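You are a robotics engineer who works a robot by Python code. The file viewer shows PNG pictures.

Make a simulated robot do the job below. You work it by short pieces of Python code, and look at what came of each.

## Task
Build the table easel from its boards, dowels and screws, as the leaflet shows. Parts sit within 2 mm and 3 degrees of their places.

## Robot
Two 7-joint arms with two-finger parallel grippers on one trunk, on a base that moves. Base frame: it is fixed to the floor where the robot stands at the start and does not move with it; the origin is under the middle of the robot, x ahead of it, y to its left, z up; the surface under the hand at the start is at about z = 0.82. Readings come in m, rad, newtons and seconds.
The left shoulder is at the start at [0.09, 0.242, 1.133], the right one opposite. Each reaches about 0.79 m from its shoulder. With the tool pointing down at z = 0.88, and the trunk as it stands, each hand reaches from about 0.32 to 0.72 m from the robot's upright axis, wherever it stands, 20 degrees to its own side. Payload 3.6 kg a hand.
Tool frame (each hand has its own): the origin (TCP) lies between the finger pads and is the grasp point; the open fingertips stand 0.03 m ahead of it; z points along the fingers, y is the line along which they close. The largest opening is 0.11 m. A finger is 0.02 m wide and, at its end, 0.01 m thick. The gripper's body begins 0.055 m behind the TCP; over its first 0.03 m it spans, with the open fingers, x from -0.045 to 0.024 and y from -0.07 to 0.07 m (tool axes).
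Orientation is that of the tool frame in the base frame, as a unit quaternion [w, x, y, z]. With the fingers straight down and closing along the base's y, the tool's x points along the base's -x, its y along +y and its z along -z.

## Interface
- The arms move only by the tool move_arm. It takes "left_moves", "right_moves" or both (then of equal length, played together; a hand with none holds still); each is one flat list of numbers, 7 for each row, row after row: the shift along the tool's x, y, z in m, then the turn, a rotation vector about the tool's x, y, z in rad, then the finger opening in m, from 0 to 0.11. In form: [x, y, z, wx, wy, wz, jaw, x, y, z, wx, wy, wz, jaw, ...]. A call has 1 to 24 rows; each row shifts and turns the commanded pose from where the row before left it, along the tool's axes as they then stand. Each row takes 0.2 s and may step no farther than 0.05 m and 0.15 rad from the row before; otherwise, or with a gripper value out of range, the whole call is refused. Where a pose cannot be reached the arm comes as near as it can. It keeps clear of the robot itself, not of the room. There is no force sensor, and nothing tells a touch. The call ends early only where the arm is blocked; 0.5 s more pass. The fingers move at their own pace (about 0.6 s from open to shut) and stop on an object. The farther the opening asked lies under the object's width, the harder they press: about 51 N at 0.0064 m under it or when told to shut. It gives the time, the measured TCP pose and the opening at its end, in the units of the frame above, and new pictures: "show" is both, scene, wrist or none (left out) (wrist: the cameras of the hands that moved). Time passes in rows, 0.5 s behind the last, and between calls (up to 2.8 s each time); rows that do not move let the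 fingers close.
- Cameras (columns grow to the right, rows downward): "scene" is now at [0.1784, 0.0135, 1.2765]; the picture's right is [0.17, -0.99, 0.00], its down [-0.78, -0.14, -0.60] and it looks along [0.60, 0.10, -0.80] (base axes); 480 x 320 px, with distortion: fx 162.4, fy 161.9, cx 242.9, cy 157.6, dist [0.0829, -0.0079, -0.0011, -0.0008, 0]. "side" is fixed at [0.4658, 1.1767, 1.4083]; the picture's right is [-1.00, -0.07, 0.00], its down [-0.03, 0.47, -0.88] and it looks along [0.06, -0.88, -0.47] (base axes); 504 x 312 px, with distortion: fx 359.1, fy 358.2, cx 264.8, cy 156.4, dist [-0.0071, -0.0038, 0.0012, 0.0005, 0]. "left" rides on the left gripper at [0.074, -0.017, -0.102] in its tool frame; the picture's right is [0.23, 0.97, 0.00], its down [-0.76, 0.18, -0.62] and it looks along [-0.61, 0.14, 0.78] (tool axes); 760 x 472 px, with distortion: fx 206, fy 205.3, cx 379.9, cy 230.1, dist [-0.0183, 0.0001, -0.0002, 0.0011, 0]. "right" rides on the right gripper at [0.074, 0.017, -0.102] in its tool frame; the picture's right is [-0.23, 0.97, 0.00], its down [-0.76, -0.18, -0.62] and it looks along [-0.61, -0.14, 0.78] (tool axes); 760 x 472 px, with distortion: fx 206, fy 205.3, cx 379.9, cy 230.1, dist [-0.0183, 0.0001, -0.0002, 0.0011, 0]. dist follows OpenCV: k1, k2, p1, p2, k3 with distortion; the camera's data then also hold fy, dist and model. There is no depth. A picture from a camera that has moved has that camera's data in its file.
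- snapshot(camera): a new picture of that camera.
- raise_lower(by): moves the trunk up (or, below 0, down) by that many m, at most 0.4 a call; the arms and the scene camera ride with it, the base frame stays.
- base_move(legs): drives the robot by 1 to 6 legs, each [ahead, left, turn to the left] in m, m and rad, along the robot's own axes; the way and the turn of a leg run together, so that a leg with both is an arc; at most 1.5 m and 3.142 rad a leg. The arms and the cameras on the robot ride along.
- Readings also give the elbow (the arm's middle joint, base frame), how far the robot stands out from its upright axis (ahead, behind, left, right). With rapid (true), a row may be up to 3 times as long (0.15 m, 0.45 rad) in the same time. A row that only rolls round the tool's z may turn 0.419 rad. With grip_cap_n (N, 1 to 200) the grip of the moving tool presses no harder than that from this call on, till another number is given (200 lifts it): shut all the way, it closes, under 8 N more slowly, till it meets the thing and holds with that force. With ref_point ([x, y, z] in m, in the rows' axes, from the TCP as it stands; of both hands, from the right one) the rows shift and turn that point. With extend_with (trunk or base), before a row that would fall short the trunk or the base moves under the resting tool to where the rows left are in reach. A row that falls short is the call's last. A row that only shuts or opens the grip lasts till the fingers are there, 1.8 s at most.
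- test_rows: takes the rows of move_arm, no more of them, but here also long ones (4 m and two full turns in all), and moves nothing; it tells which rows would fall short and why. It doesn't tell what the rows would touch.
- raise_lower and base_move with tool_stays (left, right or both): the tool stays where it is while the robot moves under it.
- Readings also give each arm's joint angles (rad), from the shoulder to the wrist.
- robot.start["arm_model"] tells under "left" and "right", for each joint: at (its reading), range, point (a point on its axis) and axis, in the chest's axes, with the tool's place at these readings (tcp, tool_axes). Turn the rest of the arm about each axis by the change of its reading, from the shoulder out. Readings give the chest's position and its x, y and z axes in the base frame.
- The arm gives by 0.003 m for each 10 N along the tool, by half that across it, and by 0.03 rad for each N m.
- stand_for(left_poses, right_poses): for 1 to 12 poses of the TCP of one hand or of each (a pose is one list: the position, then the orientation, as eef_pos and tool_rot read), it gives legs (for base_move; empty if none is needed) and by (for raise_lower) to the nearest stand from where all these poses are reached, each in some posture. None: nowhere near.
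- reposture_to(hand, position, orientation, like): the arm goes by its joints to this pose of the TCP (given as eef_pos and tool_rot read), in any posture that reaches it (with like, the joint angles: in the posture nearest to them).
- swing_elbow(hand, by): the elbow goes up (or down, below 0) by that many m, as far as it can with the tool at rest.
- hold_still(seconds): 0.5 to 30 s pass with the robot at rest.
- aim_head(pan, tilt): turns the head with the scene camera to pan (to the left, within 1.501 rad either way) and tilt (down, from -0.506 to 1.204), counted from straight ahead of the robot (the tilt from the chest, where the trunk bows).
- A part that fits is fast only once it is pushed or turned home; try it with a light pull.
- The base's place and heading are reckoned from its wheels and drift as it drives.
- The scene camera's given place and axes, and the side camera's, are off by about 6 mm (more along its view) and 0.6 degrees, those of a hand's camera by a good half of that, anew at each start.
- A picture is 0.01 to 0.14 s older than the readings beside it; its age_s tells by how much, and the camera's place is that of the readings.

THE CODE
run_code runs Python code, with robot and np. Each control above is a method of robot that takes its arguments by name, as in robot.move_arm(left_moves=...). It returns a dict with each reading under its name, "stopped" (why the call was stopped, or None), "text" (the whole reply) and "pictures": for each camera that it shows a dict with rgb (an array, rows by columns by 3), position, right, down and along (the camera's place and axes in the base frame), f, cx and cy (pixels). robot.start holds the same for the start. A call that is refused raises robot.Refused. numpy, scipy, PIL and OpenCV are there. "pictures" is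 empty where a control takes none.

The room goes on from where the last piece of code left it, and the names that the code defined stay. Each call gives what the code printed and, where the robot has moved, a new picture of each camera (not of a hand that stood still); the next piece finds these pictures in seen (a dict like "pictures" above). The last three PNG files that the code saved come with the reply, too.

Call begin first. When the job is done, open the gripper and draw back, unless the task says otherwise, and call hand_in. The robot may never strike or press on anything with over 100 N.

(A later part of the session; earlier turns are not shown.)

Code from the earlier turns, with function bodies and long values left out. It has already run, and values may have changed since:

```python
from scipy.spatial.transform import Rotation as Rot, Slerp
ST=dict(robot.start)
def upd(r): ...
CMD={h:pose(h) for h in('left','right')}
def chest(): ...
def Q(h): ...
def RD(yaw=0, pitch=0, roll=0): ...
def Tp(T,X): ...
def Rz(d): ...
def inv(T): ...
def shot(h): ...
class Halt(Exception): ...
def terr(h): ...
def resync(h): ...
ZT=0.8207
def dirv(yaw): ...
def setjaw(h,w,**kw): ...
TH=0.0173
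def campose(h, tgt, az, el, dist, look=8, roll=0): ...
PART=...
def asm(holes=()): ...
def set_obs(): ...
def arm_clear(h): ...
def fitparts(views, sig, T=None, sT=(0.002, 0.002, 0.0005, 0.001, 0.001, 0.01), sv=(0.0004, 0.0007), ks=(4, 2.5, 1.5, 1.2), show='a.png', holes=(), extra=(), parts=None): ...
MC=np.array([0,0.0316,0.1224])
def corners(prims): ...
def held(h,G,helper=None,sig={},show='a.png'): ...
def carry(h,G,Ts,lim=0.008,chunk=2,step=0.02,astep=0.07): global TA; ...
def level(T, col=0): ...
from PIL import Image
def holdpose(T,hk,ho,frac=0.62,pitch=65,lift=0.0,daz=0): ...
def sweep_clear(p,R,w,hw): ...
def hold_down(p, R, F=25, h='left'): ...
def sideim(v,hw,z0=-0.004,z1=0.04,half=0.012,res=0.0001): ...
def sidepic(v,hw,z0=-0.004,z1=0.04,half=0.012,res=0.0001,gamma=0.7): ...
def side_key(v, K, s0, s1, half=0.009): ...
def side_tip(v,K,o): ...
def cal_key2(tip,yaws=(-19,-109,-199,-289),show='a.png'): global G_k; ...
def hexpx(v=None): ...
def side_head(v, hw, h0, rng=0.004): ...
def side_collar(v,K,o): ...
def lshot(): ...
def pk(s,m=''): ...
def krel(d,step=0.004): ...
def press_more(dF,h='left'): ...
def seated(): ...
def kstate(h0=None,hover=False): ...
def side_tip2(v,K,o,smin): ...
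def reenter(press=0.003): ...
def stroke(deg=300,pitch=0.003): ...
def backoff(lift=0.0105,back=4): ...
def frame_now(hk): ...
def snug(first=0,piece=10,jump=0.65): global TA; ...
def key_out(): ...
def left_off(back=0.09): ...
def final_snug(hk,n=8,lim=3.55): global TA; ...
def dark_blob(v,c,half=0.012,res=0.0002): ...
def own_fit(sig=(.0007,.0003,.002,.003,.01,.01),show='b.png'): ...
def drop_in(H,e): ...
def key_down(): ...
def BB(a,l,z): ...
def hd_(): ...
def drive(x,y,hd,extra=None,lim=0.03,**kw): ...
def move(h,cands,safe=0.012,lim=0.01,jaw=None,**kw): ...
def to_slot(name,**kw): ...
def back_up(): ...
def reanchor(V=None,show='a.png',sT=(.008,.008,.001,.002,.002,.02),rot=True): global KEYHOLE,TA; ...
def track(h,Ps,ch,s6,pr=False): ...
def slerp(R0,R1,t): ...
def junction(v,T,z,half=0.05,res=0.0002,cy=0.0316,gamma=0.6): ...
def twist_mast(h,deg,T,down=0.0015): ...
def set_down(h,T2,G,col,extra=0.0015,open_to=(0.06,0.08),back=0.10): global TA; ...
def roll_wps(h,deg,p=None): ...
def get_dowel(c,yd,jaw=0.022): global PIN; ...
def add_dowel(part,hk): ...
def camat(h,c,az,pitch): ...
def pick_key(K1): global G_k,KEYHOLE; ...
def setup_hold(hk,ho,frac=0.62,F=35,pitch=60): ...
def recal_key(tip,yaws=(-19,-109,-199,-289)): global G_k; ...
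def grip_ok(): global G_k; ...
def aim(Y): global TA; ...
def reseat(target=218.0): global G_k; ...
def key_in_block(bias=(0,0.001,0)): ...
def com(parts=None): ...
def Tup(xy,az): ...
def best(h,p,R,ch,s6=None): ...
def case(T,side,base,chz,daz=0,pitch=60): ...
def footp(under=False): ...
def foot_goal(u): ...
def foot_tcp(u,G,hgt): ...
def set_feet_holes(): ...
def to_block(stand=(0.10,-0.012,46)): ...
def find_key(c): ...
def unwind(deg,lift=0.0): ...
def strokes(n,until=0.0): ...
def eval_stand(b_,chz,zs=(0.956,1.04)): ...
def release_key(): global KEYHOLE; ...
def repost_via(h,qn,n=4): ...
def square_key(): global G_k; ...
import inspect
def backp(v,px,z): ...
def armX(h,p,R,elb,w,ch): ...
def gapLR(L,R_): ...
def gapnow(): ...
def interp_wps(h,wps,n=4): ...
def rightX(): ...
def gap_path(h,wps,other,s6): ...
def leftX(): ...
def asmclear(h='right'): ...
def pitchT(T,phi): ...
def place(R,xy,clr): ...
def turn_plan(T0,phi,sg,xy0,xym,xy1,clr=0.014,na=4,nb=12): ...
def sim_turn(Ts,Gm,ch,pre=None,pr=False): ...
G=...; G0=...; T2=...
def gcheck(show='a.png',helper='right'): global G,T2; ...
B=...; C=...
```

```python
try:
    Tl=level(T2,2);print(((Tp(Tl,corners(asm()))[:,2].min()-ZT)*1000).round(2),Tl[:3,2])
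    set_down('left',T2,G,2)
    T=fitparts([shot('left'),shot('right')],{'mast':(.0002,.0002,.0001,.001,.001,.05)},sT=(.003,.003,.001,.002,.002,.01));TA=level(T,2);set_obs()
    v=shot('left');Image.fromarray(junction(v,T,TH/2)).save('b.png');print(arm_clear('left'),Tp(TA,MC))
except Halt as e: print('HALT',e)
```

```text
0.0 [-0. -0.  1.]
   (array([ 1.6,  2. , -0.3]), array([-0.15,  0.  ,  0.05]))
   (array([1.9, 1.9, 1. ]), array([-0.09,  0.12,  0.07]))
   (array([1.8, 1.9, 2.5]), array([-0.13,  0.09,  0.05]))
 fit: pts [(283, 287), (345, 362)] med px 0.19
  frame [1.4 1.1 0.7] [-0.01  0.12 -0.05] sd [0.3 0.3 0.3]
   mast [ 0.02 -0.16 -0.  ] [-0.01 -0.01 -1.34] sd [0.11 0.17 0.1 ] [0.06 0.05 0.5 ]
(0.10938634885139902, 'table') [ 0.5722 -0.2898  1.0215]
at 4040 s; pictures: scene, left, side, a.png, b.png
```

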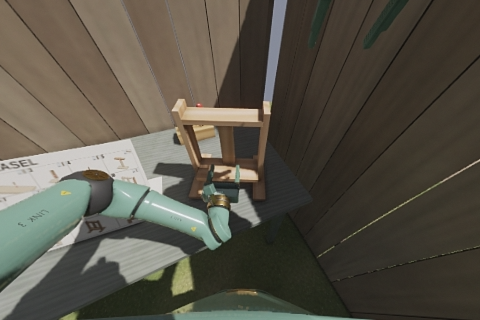

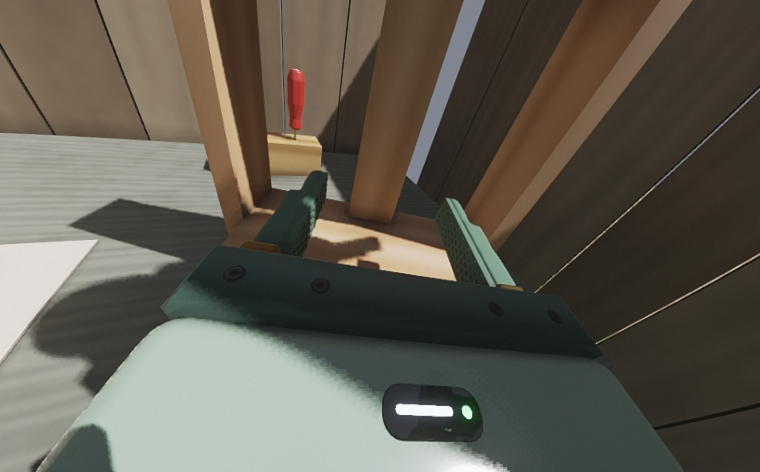

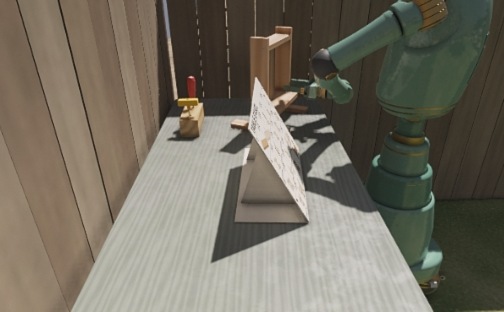

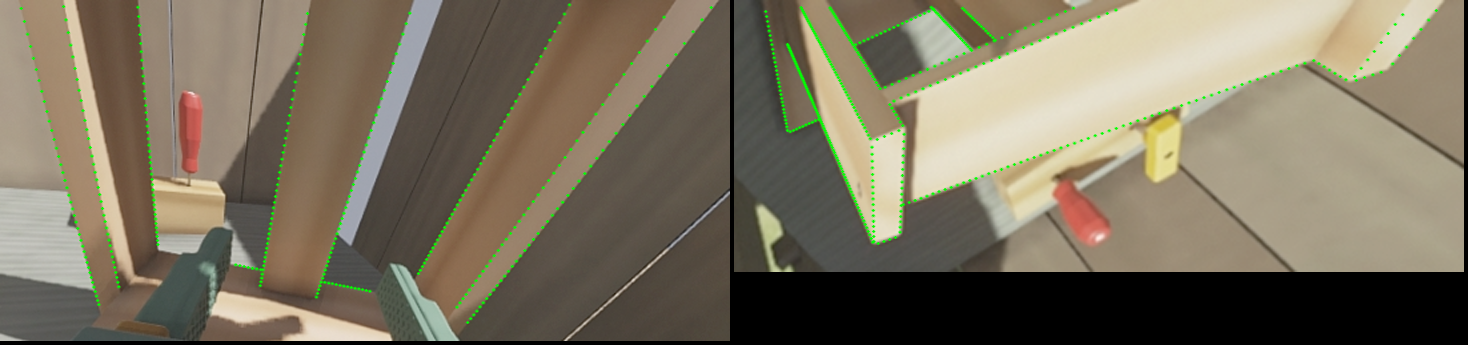

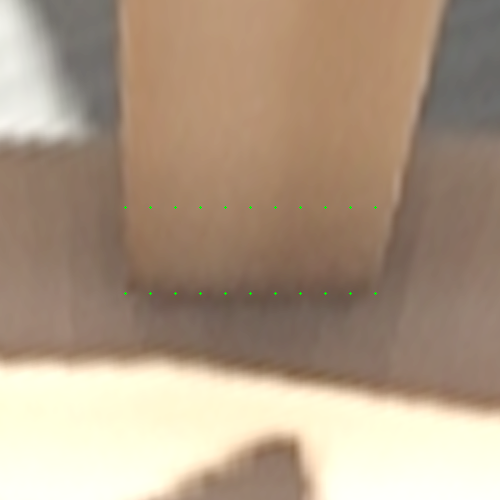

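```python
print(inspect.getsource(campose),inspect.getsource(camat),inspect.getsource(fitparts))
try:
    VV=[shot('left'),shot('right')]
    f_=TA[:3,1];p,R=CMD['left']
    Rn=pitchT(TA,-8)@R
    move('left',[[(p-0.06*f_+[0,0,0.0],R),(p-0.07*f_+[0,0,0.05],Rn)]],safe=0.02,lim=0.02);resync('left');VV.append(shot('left'))
    Image.fromarray(VV[-1]['rgb']).resize((1520,944),Image.BICUBIC).save('a.png')
except Halt as e: print('HALT',e)
```

```text
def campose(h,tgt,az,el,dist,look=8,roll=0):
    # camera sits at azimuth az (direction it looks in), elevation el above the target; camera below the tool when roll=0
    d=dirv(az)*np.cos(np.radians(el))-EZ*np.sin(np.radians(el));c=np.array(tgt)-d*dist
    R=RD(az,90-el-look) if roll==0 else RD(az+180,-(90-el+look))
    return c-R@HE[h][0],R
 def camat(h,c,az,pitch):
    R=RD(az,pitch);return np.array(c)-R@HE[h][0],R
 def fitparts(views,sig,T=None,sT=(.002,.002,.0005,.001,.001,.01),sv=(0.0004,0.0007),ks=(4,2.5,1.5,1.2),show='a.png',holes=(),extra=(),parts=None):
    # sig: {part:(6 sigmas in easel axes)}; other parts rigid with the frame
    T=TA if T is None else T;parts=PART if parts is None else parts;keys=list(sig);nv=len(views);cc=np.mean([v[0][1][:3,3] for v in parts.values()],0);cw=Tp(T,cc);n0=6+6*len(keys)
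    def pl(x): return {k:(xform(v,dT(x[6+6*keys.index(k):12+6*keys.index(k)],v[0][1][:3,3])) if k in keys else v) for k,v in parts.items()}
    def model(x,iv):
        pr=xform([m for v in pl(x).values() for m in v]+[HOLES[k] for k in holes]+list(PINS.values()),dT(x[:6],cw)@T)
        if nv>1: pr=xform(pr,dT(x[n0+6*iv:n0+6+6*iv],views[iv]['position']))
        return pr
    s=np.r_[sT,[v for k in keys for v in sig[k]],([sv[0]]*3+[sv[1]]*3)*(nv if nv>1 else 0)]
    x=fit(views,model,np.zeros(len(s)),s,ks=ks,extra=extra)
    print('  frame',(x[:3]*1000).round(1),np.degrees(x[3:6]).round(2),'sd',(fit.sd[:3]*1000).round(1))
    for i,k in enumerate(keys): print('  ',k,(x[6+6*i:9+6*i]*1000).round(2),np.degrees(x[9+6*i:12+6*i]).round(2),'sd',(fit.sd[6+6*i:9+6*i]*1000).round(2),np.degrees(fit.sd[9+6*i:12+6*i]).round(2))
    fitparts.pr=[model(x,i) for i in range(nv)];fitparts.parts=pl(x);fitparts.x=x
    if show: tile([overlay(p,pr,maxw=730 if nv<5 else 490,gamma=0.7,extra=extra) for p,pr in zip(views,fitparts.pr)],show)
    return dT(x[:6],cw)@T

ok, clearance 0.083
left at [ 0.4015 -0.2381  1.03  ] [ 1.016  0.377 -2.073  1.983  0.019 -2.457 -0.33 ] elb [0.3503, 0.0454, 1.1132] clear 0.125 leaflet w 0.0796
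at 4041 s; pictures: scene, left, side, a.png
```

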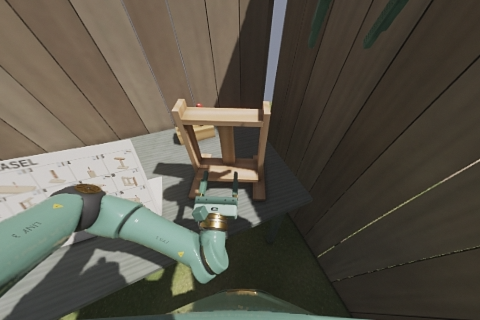

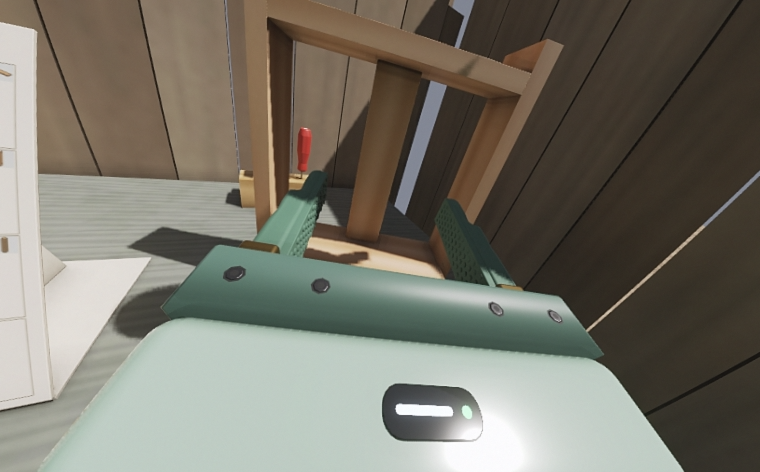

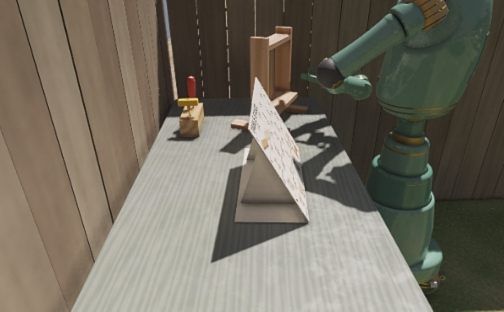

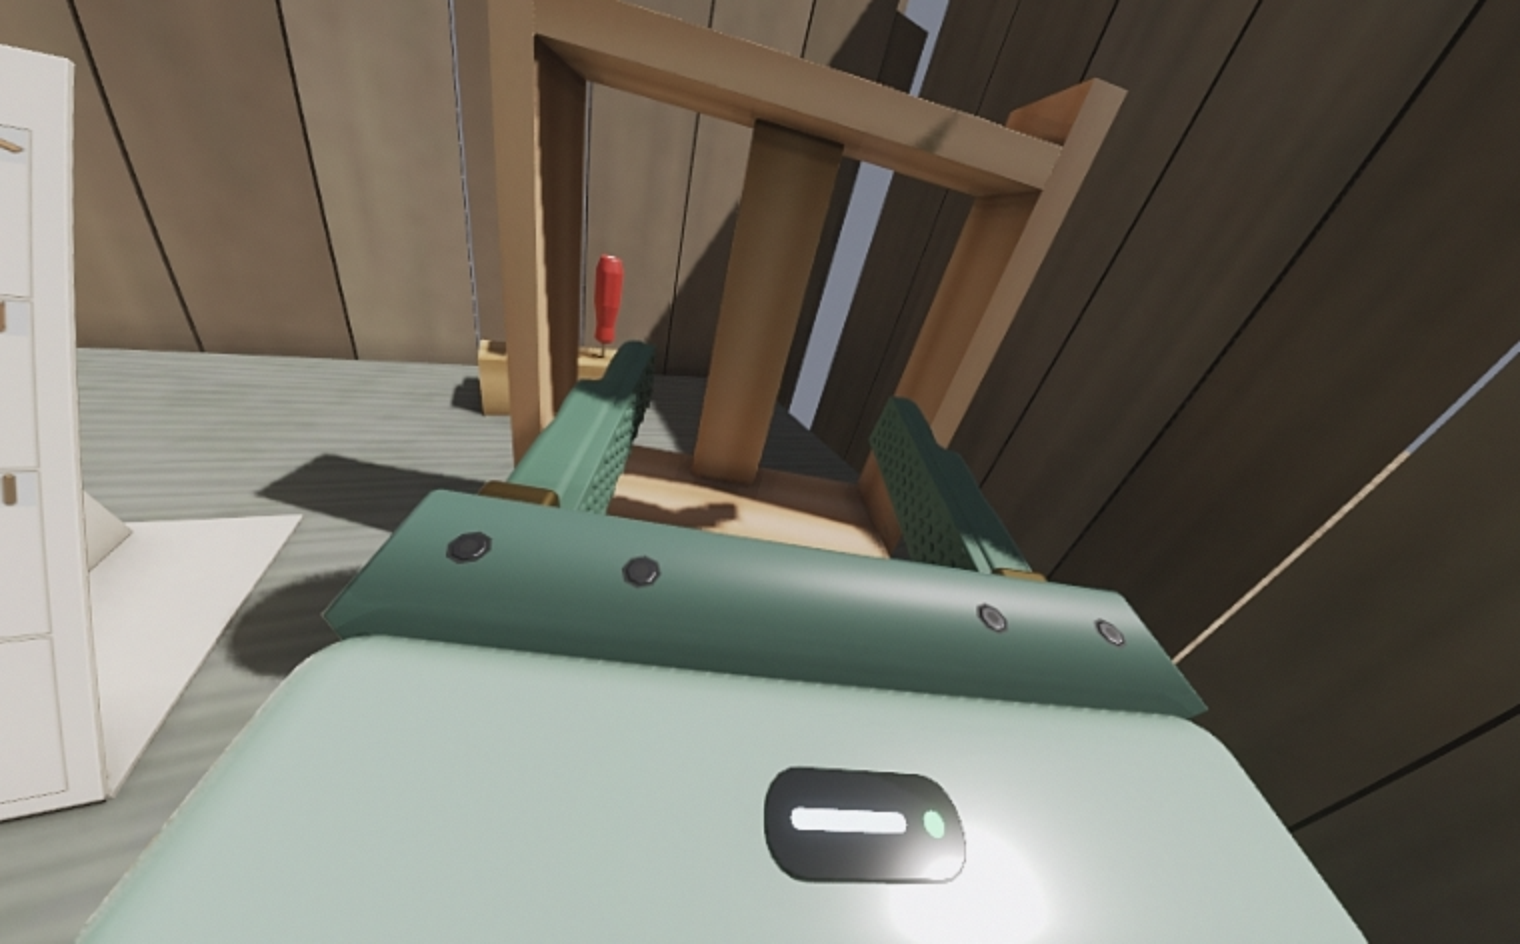

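```python
try:
    p,R=CMD['left'];azE=np.degrees(np.arctan2(TA[1,1],TA[0,1]));mc=Tp(TA,MC)
    Rl=RD(azE,85);wl=[(p+[0,0,0.01],Rl@Rz(120)),(p+[0,0,0.02],Rl@Rz(60)),(p+[0,0,0.03],Rl),(p+[0.0,0,0.07],RD(azE,66))]
    print(np.degrees(Rot.from_matrix(R.T@wl[0][1]).as_rotvec()))
    move('left',[wl],safe=0.03,lim=0.025);resync('left');VV.append(shot('left'))
    c=[[camat('left',mc-dirv(azE-a_)*d_+[0,0,h_],azE-a_,pt)] for a_,d_,h_,pt in[(35,0.36,0.20,50),(30,0.34,0.20,50),(25,0.33,0.18,52)]]
    move('left',c,safe=0.03,lim=0.025);resync('left');VV.append(shot('left'))
    Image.fromarray(np.vstack([VV[-2]['rgb'][:260],VV[-1]['rgb'][:260]])).resize((1520,1040),Image.BICUBIC).save('a.png')
except Halt as e: print('HALT',e)
```

```text
[  7.3205 -12.8376 -59.5887]
left hand would fall short: row 19, 20 (row 19: the arm would meet the robot's body; short by 0.011 m and 0.087 rad; another postu
HALT no way
at 4041 s; pictures: scene, side
```

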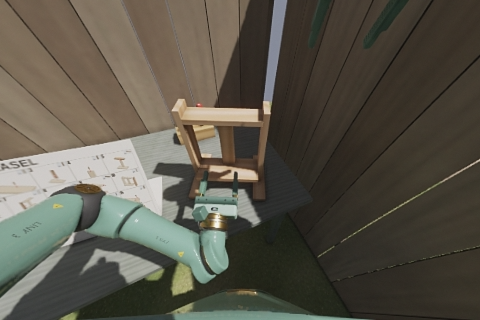

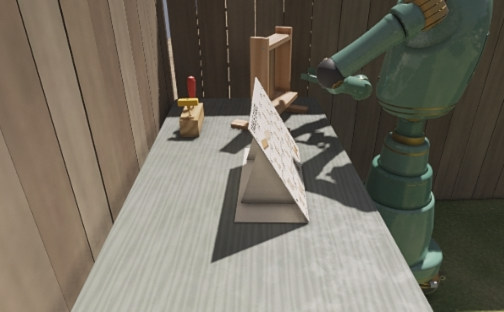

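```python
try:
    drive(-0.09,-0.18,-14);p,R=CMD['left'];p=p+0.085*f_
    wl=[(p,R),(p+[0,0,0.01],Rl@Rz(120)),(p+[0,0,0.02],Rl@Rz(60)),(p+[0,0,0.03],Rl),(p+[0.0,0,0.07],RD(azE,66))]
    move('left',[wl],safe=0.03,lim=0.025);resync('left');VV=[shot('left')]
    reanchor(VV+[shot('right')],show=None);mc=Tp(TA,MC)
    c=[[camat('left',mc-dirv(azE-a_)*d_+[0,0,h_],azE-a_,pt)] for a_,d_,h_,pt in[(35,0.36,0.20,50),(30,0.34,0.20,50),(25,0.33,0.18,52)]]
    move('left',c,safe=0.03,lim=0.025);resync('left');VV.append(shot('left'))
    Image.fromarray(np.vstack([VV[-2]['rgb'][:260],VV[-1]['rgb'][:260]])).resize((1520,1040),Image.BICUBIC).save('a.png')
except Halt as e: print('HALT',e)
```

```text
drive clearance 0.124 asm
base [-0.0882, -0.1757, -0.249] None {}
ok, clearance 0.114
left at [ 0.388  -0.2286  1.1009] [ 0.613  0.312 -0.969  2.162  0.279 -1.861  1.538] elb [0.197, 0.0799, 1.0481] clear 0.178 table w 0.0796
 fit: pts [(479, 483), (755, 787)] med px 0.19
  frame [-2.9  1.8  0. ] [-0.05  0.08  0.17] sd [0.3 0.4 0.3]
  shift [-2.8  1.8 -0. ] turn 0.17
ok, clearance 0.092
left at [ 0.434  -0.0879  1.2119] [ 0.909  0.949 -0.536  2.155  1.63  -1.517  0.714] elb [0.2258, 0.2461, 1.1907] clear 0.253 leaflet w 0.0796
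at 4057 s; pictures: scene, right, left, side, a.png
```

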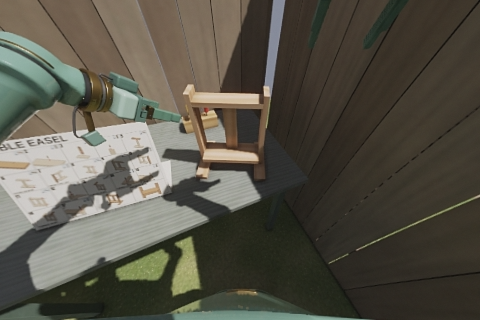

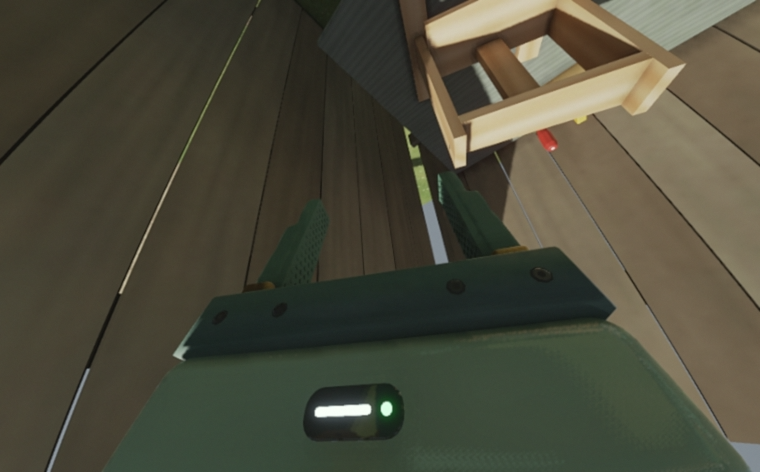

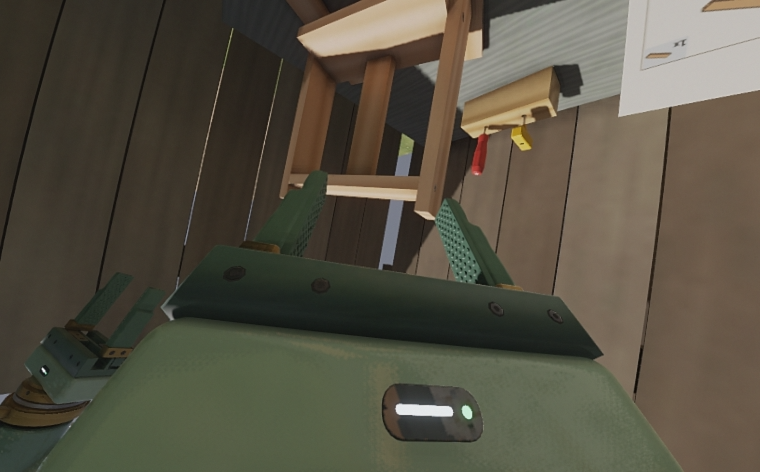

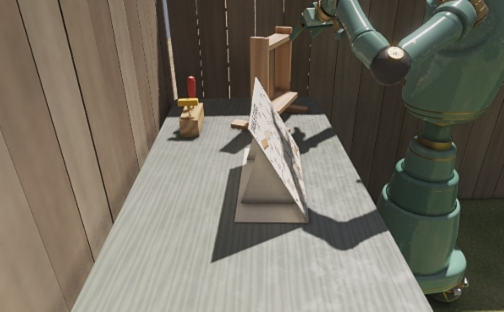

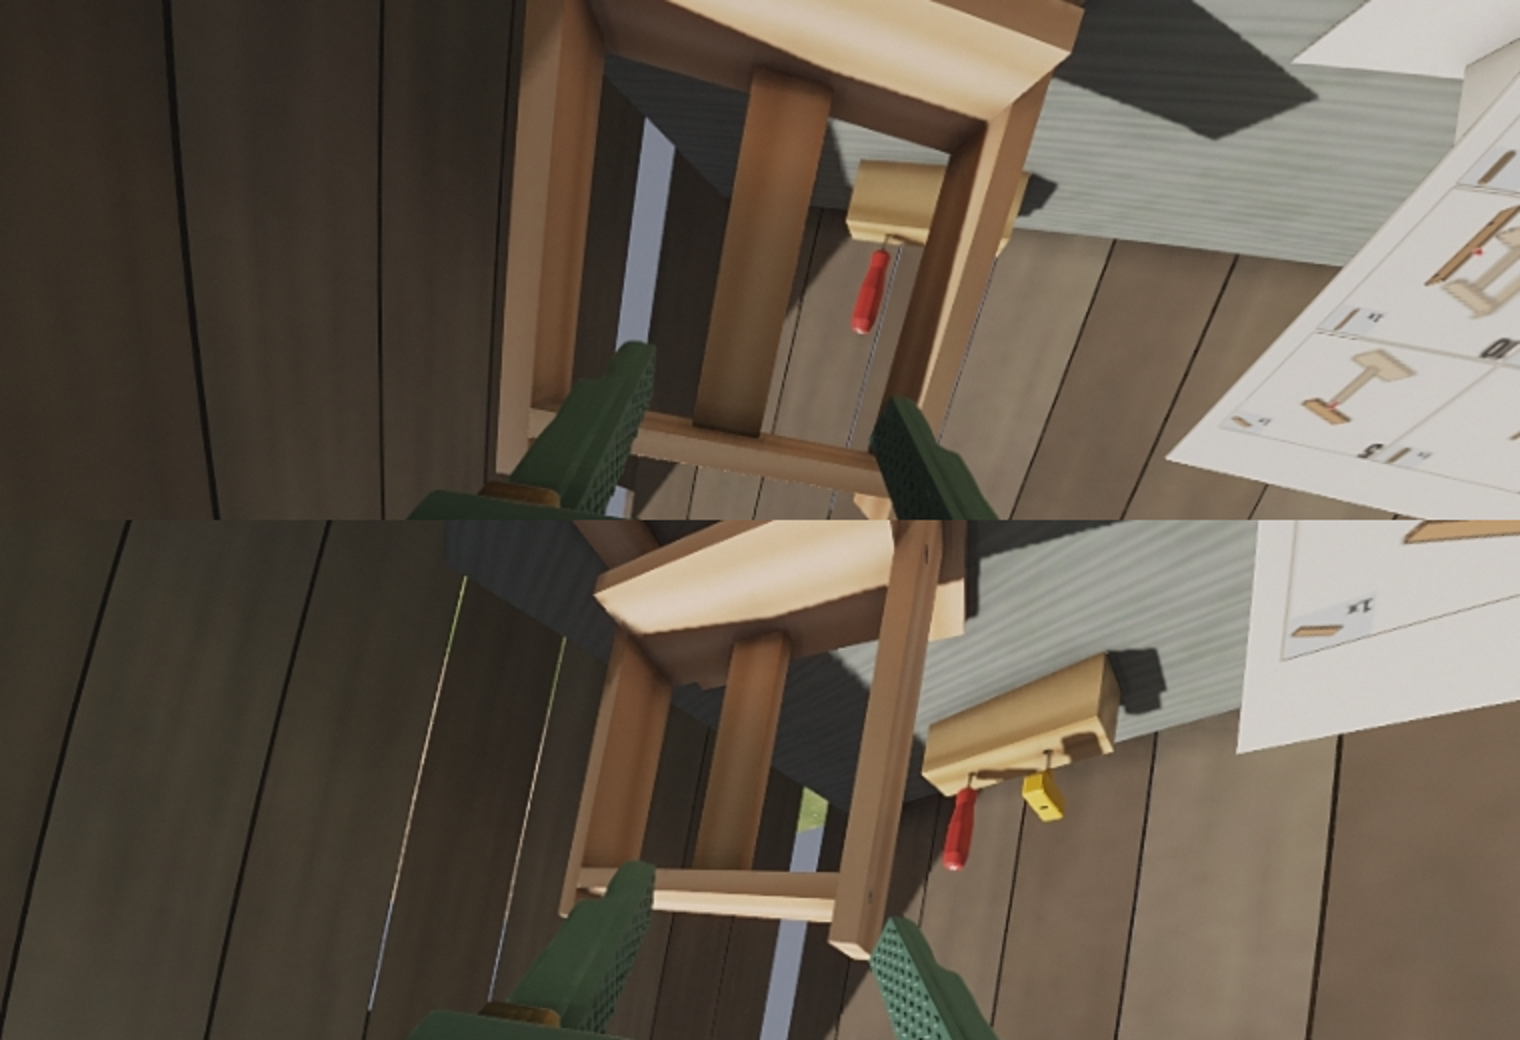

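```python
def tryview(h,cs):
    try:
        move(h,[[camat(h,mc-dirv(azE-a_)*d_+[0,0,h_],azE-a_+da,pt)] for a_,d_,h_,pt,da in cs],safe=0.03,lim=0.025);resync(h);VV.append(shot(h));return True
    except Halt as e: print('HALT',e);return False
tryview('left',[(50,0.31,0.13,35,0),(45,0.31,0.13,35,0),(40,0.31,0.15,38,0)])
tryview('left',[(10,0.30,0.04,35,0),(15,0.30,0.06,35,0),(15,0.30,0.10,35,0)])
tryview('left',[(30,0.40,0.26,40,0),(35,0.38,0.26,40,0)])
VV.append(shot('right'))
tryview('right',[(-35,0.38,0.20,35,-15),(-30,0.38,0.22,35,-20),(-25,0.36,0.24,35,-15),(-25,0.36,0.26,30,-20)])
print(len(VV),Q('right'),gapnow())
sg={k:(.002,.002,.002,.03,.03,.03) for k in PART if k!='ledge'}
T=fitparts(VV,sg,sT=(.003,.003,.001,.003,.003,.01),sv=(0.0008,0.002))
```

```text
ok, clearance 0.036
left at [ 0.509  -0.0984  1.1092] [ 0.998  0.723 -0.7    1.593  1.784 -1.644  0.164] elb [0.2634, 0.1863, 1.1731] clear 0.145 asm w 0.0796
ok, clearance 0.035
left at [ 0.4121 -0.1847  1.0243] [ 0.766  0.51  -0.927  1.993  1.026 -1.843  1.405] elb [0.2297, 0.1265, 1.093] clear 0.196 asm w 0.0796
ok, clearance 0.106
left at [ 0.3902 -0.0703  1.251 ] [ 1.127  0.949 -0.565  2.241  1.955 -1.958  1.129] elb [0.2478, 0.2425, 1.2259] clear 0.255 leaflet w 0.0796
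ok, clearance 0.129
right at [ 0.3208 -0.4225  1.1819] [ 1.983  0.798 -1.824  2.203 -2.339  1.375 -2.323] elb [0.0573, -0.6706, 1.3741] clear 0.123 fenceR w 0.0799
7 [ 1.983  0.798 -1.824  2.203 -2.339  1.375 -2.323] (0.23, 'hand', 'hand')
 fit: pts [(482, 486), (687, 734), (573, 635), (429, 478), (838, 891), (760, 787), (788, 837)] med px 0.12
  frame [-0.3 -0.3  0.5] [-0.    0.11  0.13] sd [0.4 0.4 0.4]
   mast [ 0.04 -0.35 -0.01] [-0.01  0.03 -0.99] sd [0.15 0.19 2.  ] [0.11 0.08 0.24]
   rail [-0.   -0.28  0.06] [ 0.71 -0.15 -0.21] sd [2.   0.34 0.17] [0.11 0.09 0.12]
   uL [-0.64  0.69 -1.21] [-0.05  0.08 -0.03] sd [0.13 0.19 0.27] [0.08 0.06 0.08]
   uR [-0.12 -0.54 -0.72] [ 0.13 -0.02 -0.27] sd [0.18 0.22 0.63] [0.09 0.07 0.1 ]
   fL [-0.51  0.72  0.  ] [ 0.03 -0.14 -0.27] sd [0.17 0.26 0.25] [0.1  0.32 0.07]
   fR [ 0.72  0.36 -0.55] [-0.1   0.41 -0.21] sd [0.22 0.24 0.28] [0.11 0.45 0.1 ]
at 4065 s; pictures: scene, right, left, side, a.png
```

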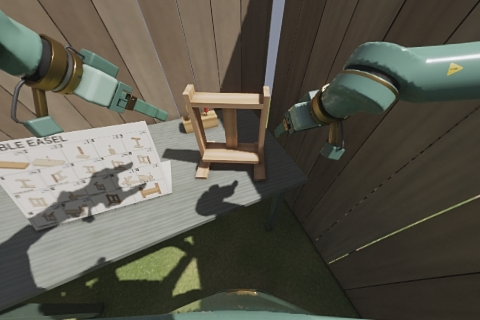

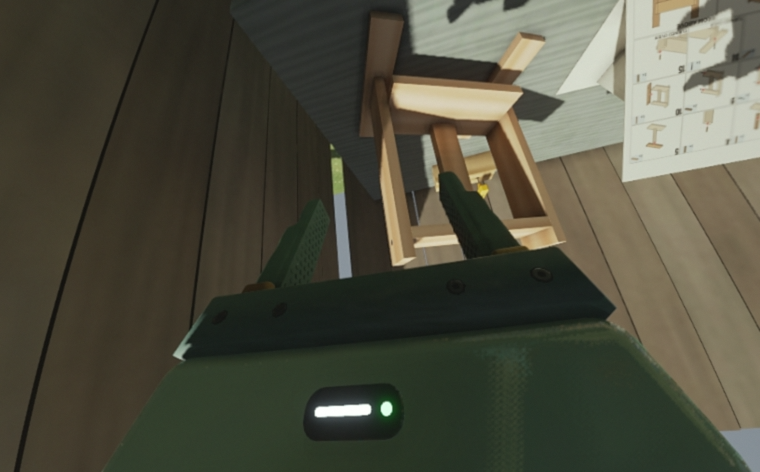

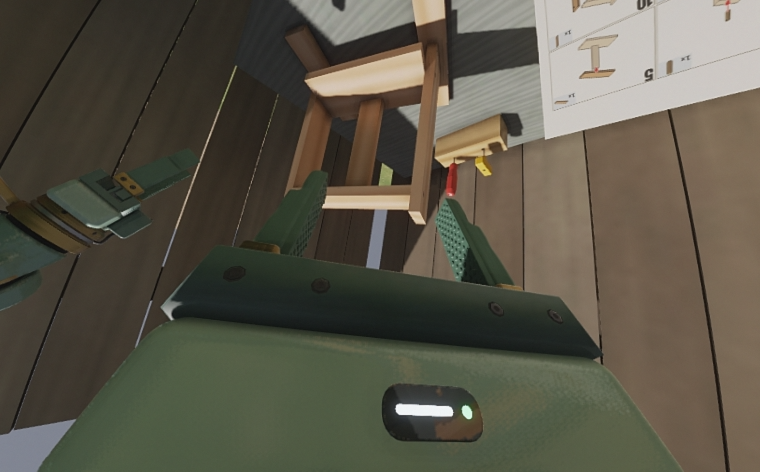

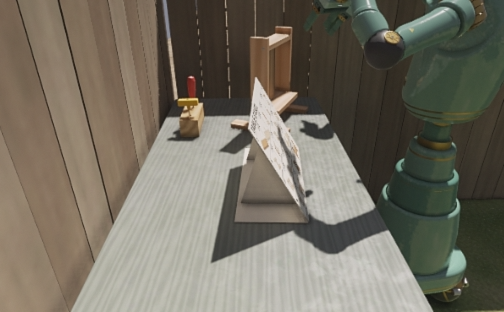

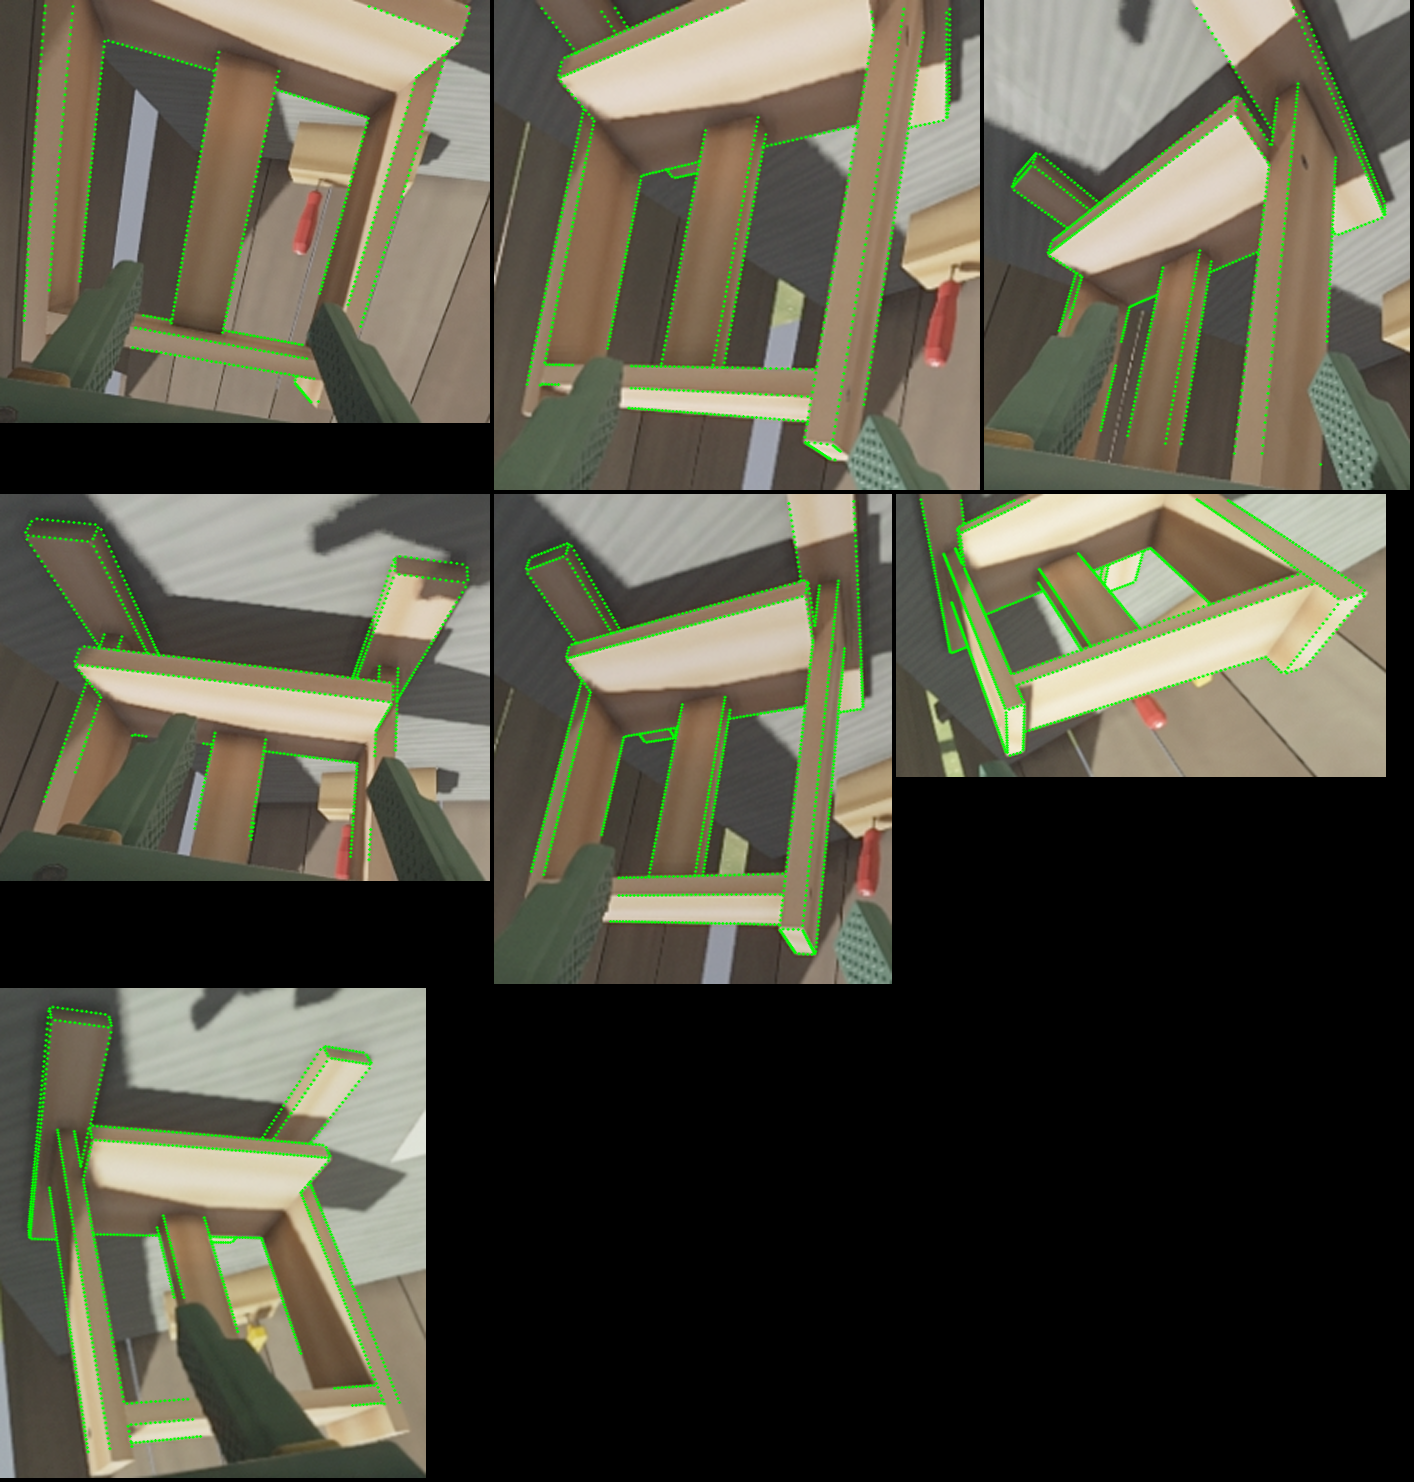

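```python
import itertools
for k,v_ in fitparts.parts.items():
    M=v_[0][1];Rm=M[:3,:3];Rr_=np.round(Rm);ang=np.degrees(Rot.from_matrix(Rm@Rr_.T).as_rotvec())
    print(k,(M[:3,3]*1000).round(1),ang.round(2),'%.2f deg'%np.linalg.norm(ang))
print('easel lean %.2f deg'%np.degrees(np.arccos(T[2,2])),'lowest %.1f mm'%((Tp(T,corners([m for v_ in fitparts.parts.values() for m in v_]))[:,2].min()-ZT)*1000))
s0=robot.start['pictures']['side']['rgb'];s1=shot('side')['rgb']
Image.fromarray(np.hstack([np.asarray(s0)[10:240,140:360],np.asarray(s1)[10:240,140:360]])).resize((1540,805),Image.BICUBIC).save('a.png')
Image.fromarray(np.hstack([junction(VV[0],T,TH/2),junction(VV[3],T,TH/2),junction(VV[1],T,TH/2)])).save('b.png')
```

```text
ledge [0. 0. 0.] [0. 0. 0.] 0.00 deg
mast [  0.   31.3 122.4] [-0.01  0.03 -0.99] 0.99 deg
rail [ -0.   20.3 244.9] [ 0.71 -0.15 -0.21] 0.76 deg
uL [-131.    20.4  109.4] [ 0.06 -0.01  0.16] 0.17 deg
uR [130.7  20.1 110.2] [ 0.13 -0.02 -0.27] 0.30 deg
fL [-130.8   20.8  -69.7] [ 0.03 -0.14 -0.27] 0.31 deg
fR [131.   20.7 -69.7] [-0.1   0.41 -0.21] 0.47 deg
easel lean 0.11 deg lowest -0.0 mm
at 4065 s; pictures: a.png, b.png
```

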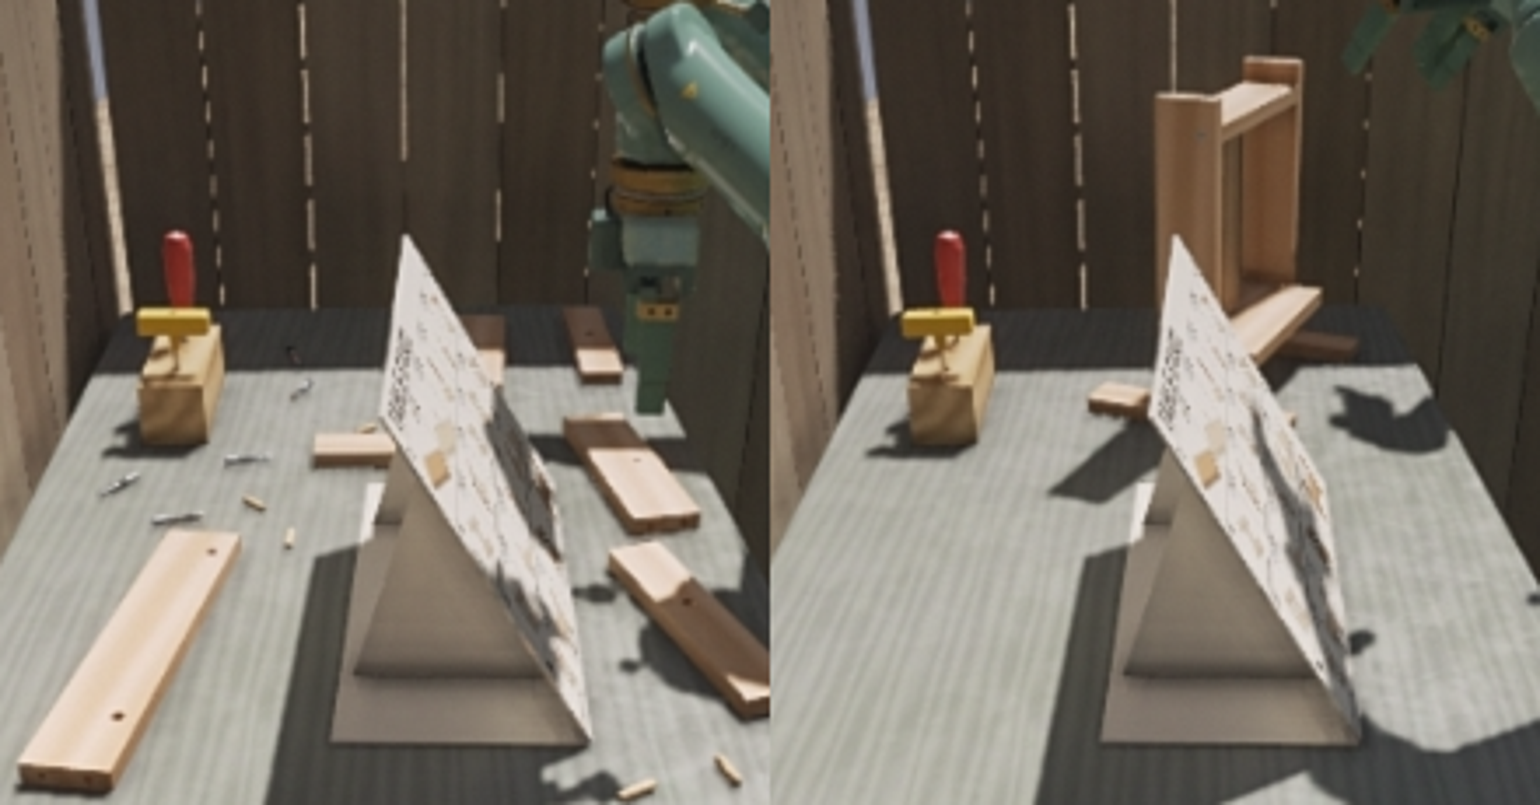

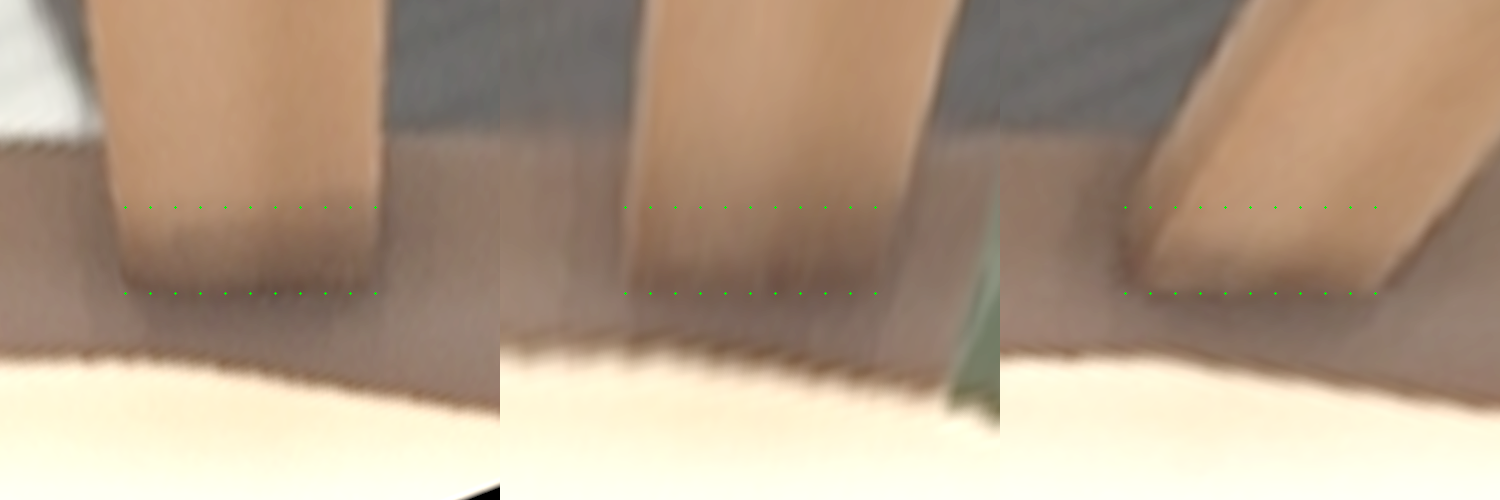

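```python
try:
    setjaw('left',0.1);setjaw('right',0.1)
    sA=np.asarray(shot('side')['rgb']).astype(float)
    drive(-0.17,-0.155,-14)
    r=upd(robot.hold_still(seconds=5))
    sB=np.asarray(shot('side')['rgb']).astype(float)
    print('hands clear of easel',asmclear('left'),asmclear('right'),ST['left_width'],ST['right_width'],'easel patch diff',np.abs(sA-sB)[25:75,245:295].mean().round(2))
    Image.fromarray(np.asarray(shot('scene')['rgb'])[40:240,60:360]).resize((1200,800),Image.BICUBIC).save('a.png')
except Halt as e: print('HALT',e)
```

```text
drive clearance 0.122 fenceR
base [-0.175, -0.1512, -0.245] None {}
hands clear of easel 0.235 0.223 0.1 0.0996 easel patch diff 1.05
at 4073 s; pictures: scene, right, left, side, a.png
```

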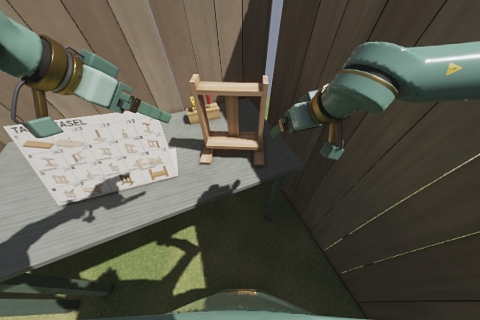

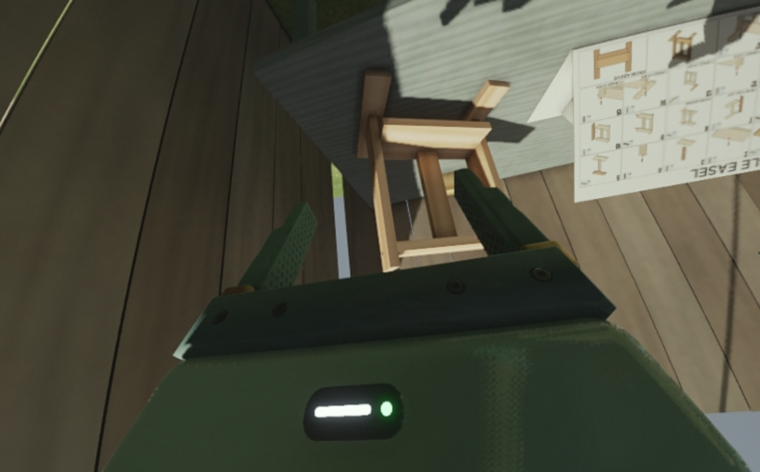

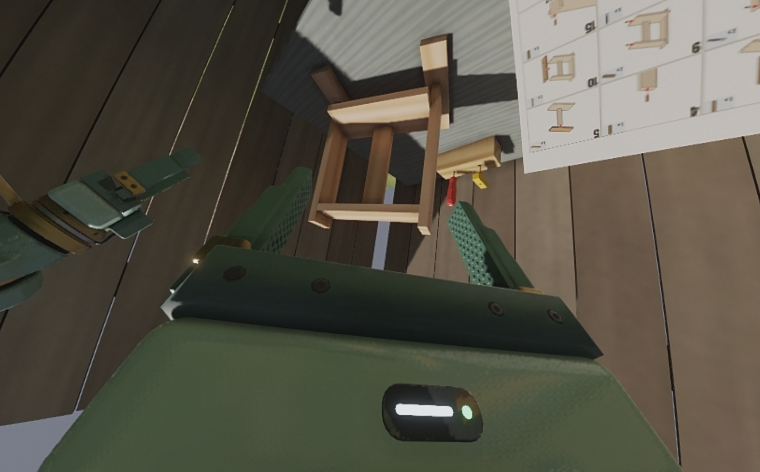

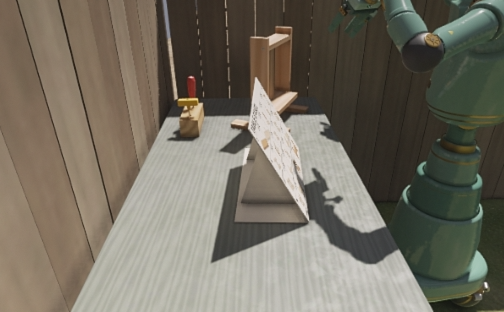

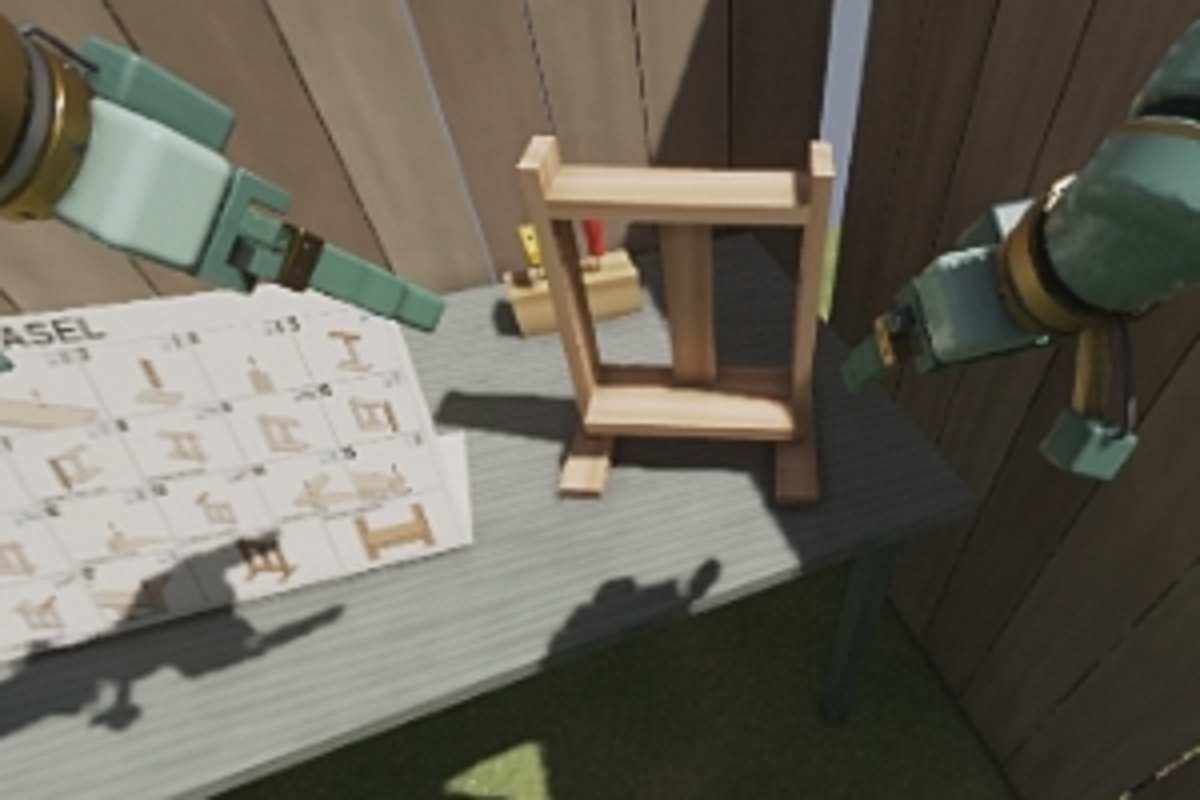

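Request:
hand_in()

```text
Handed in.
```

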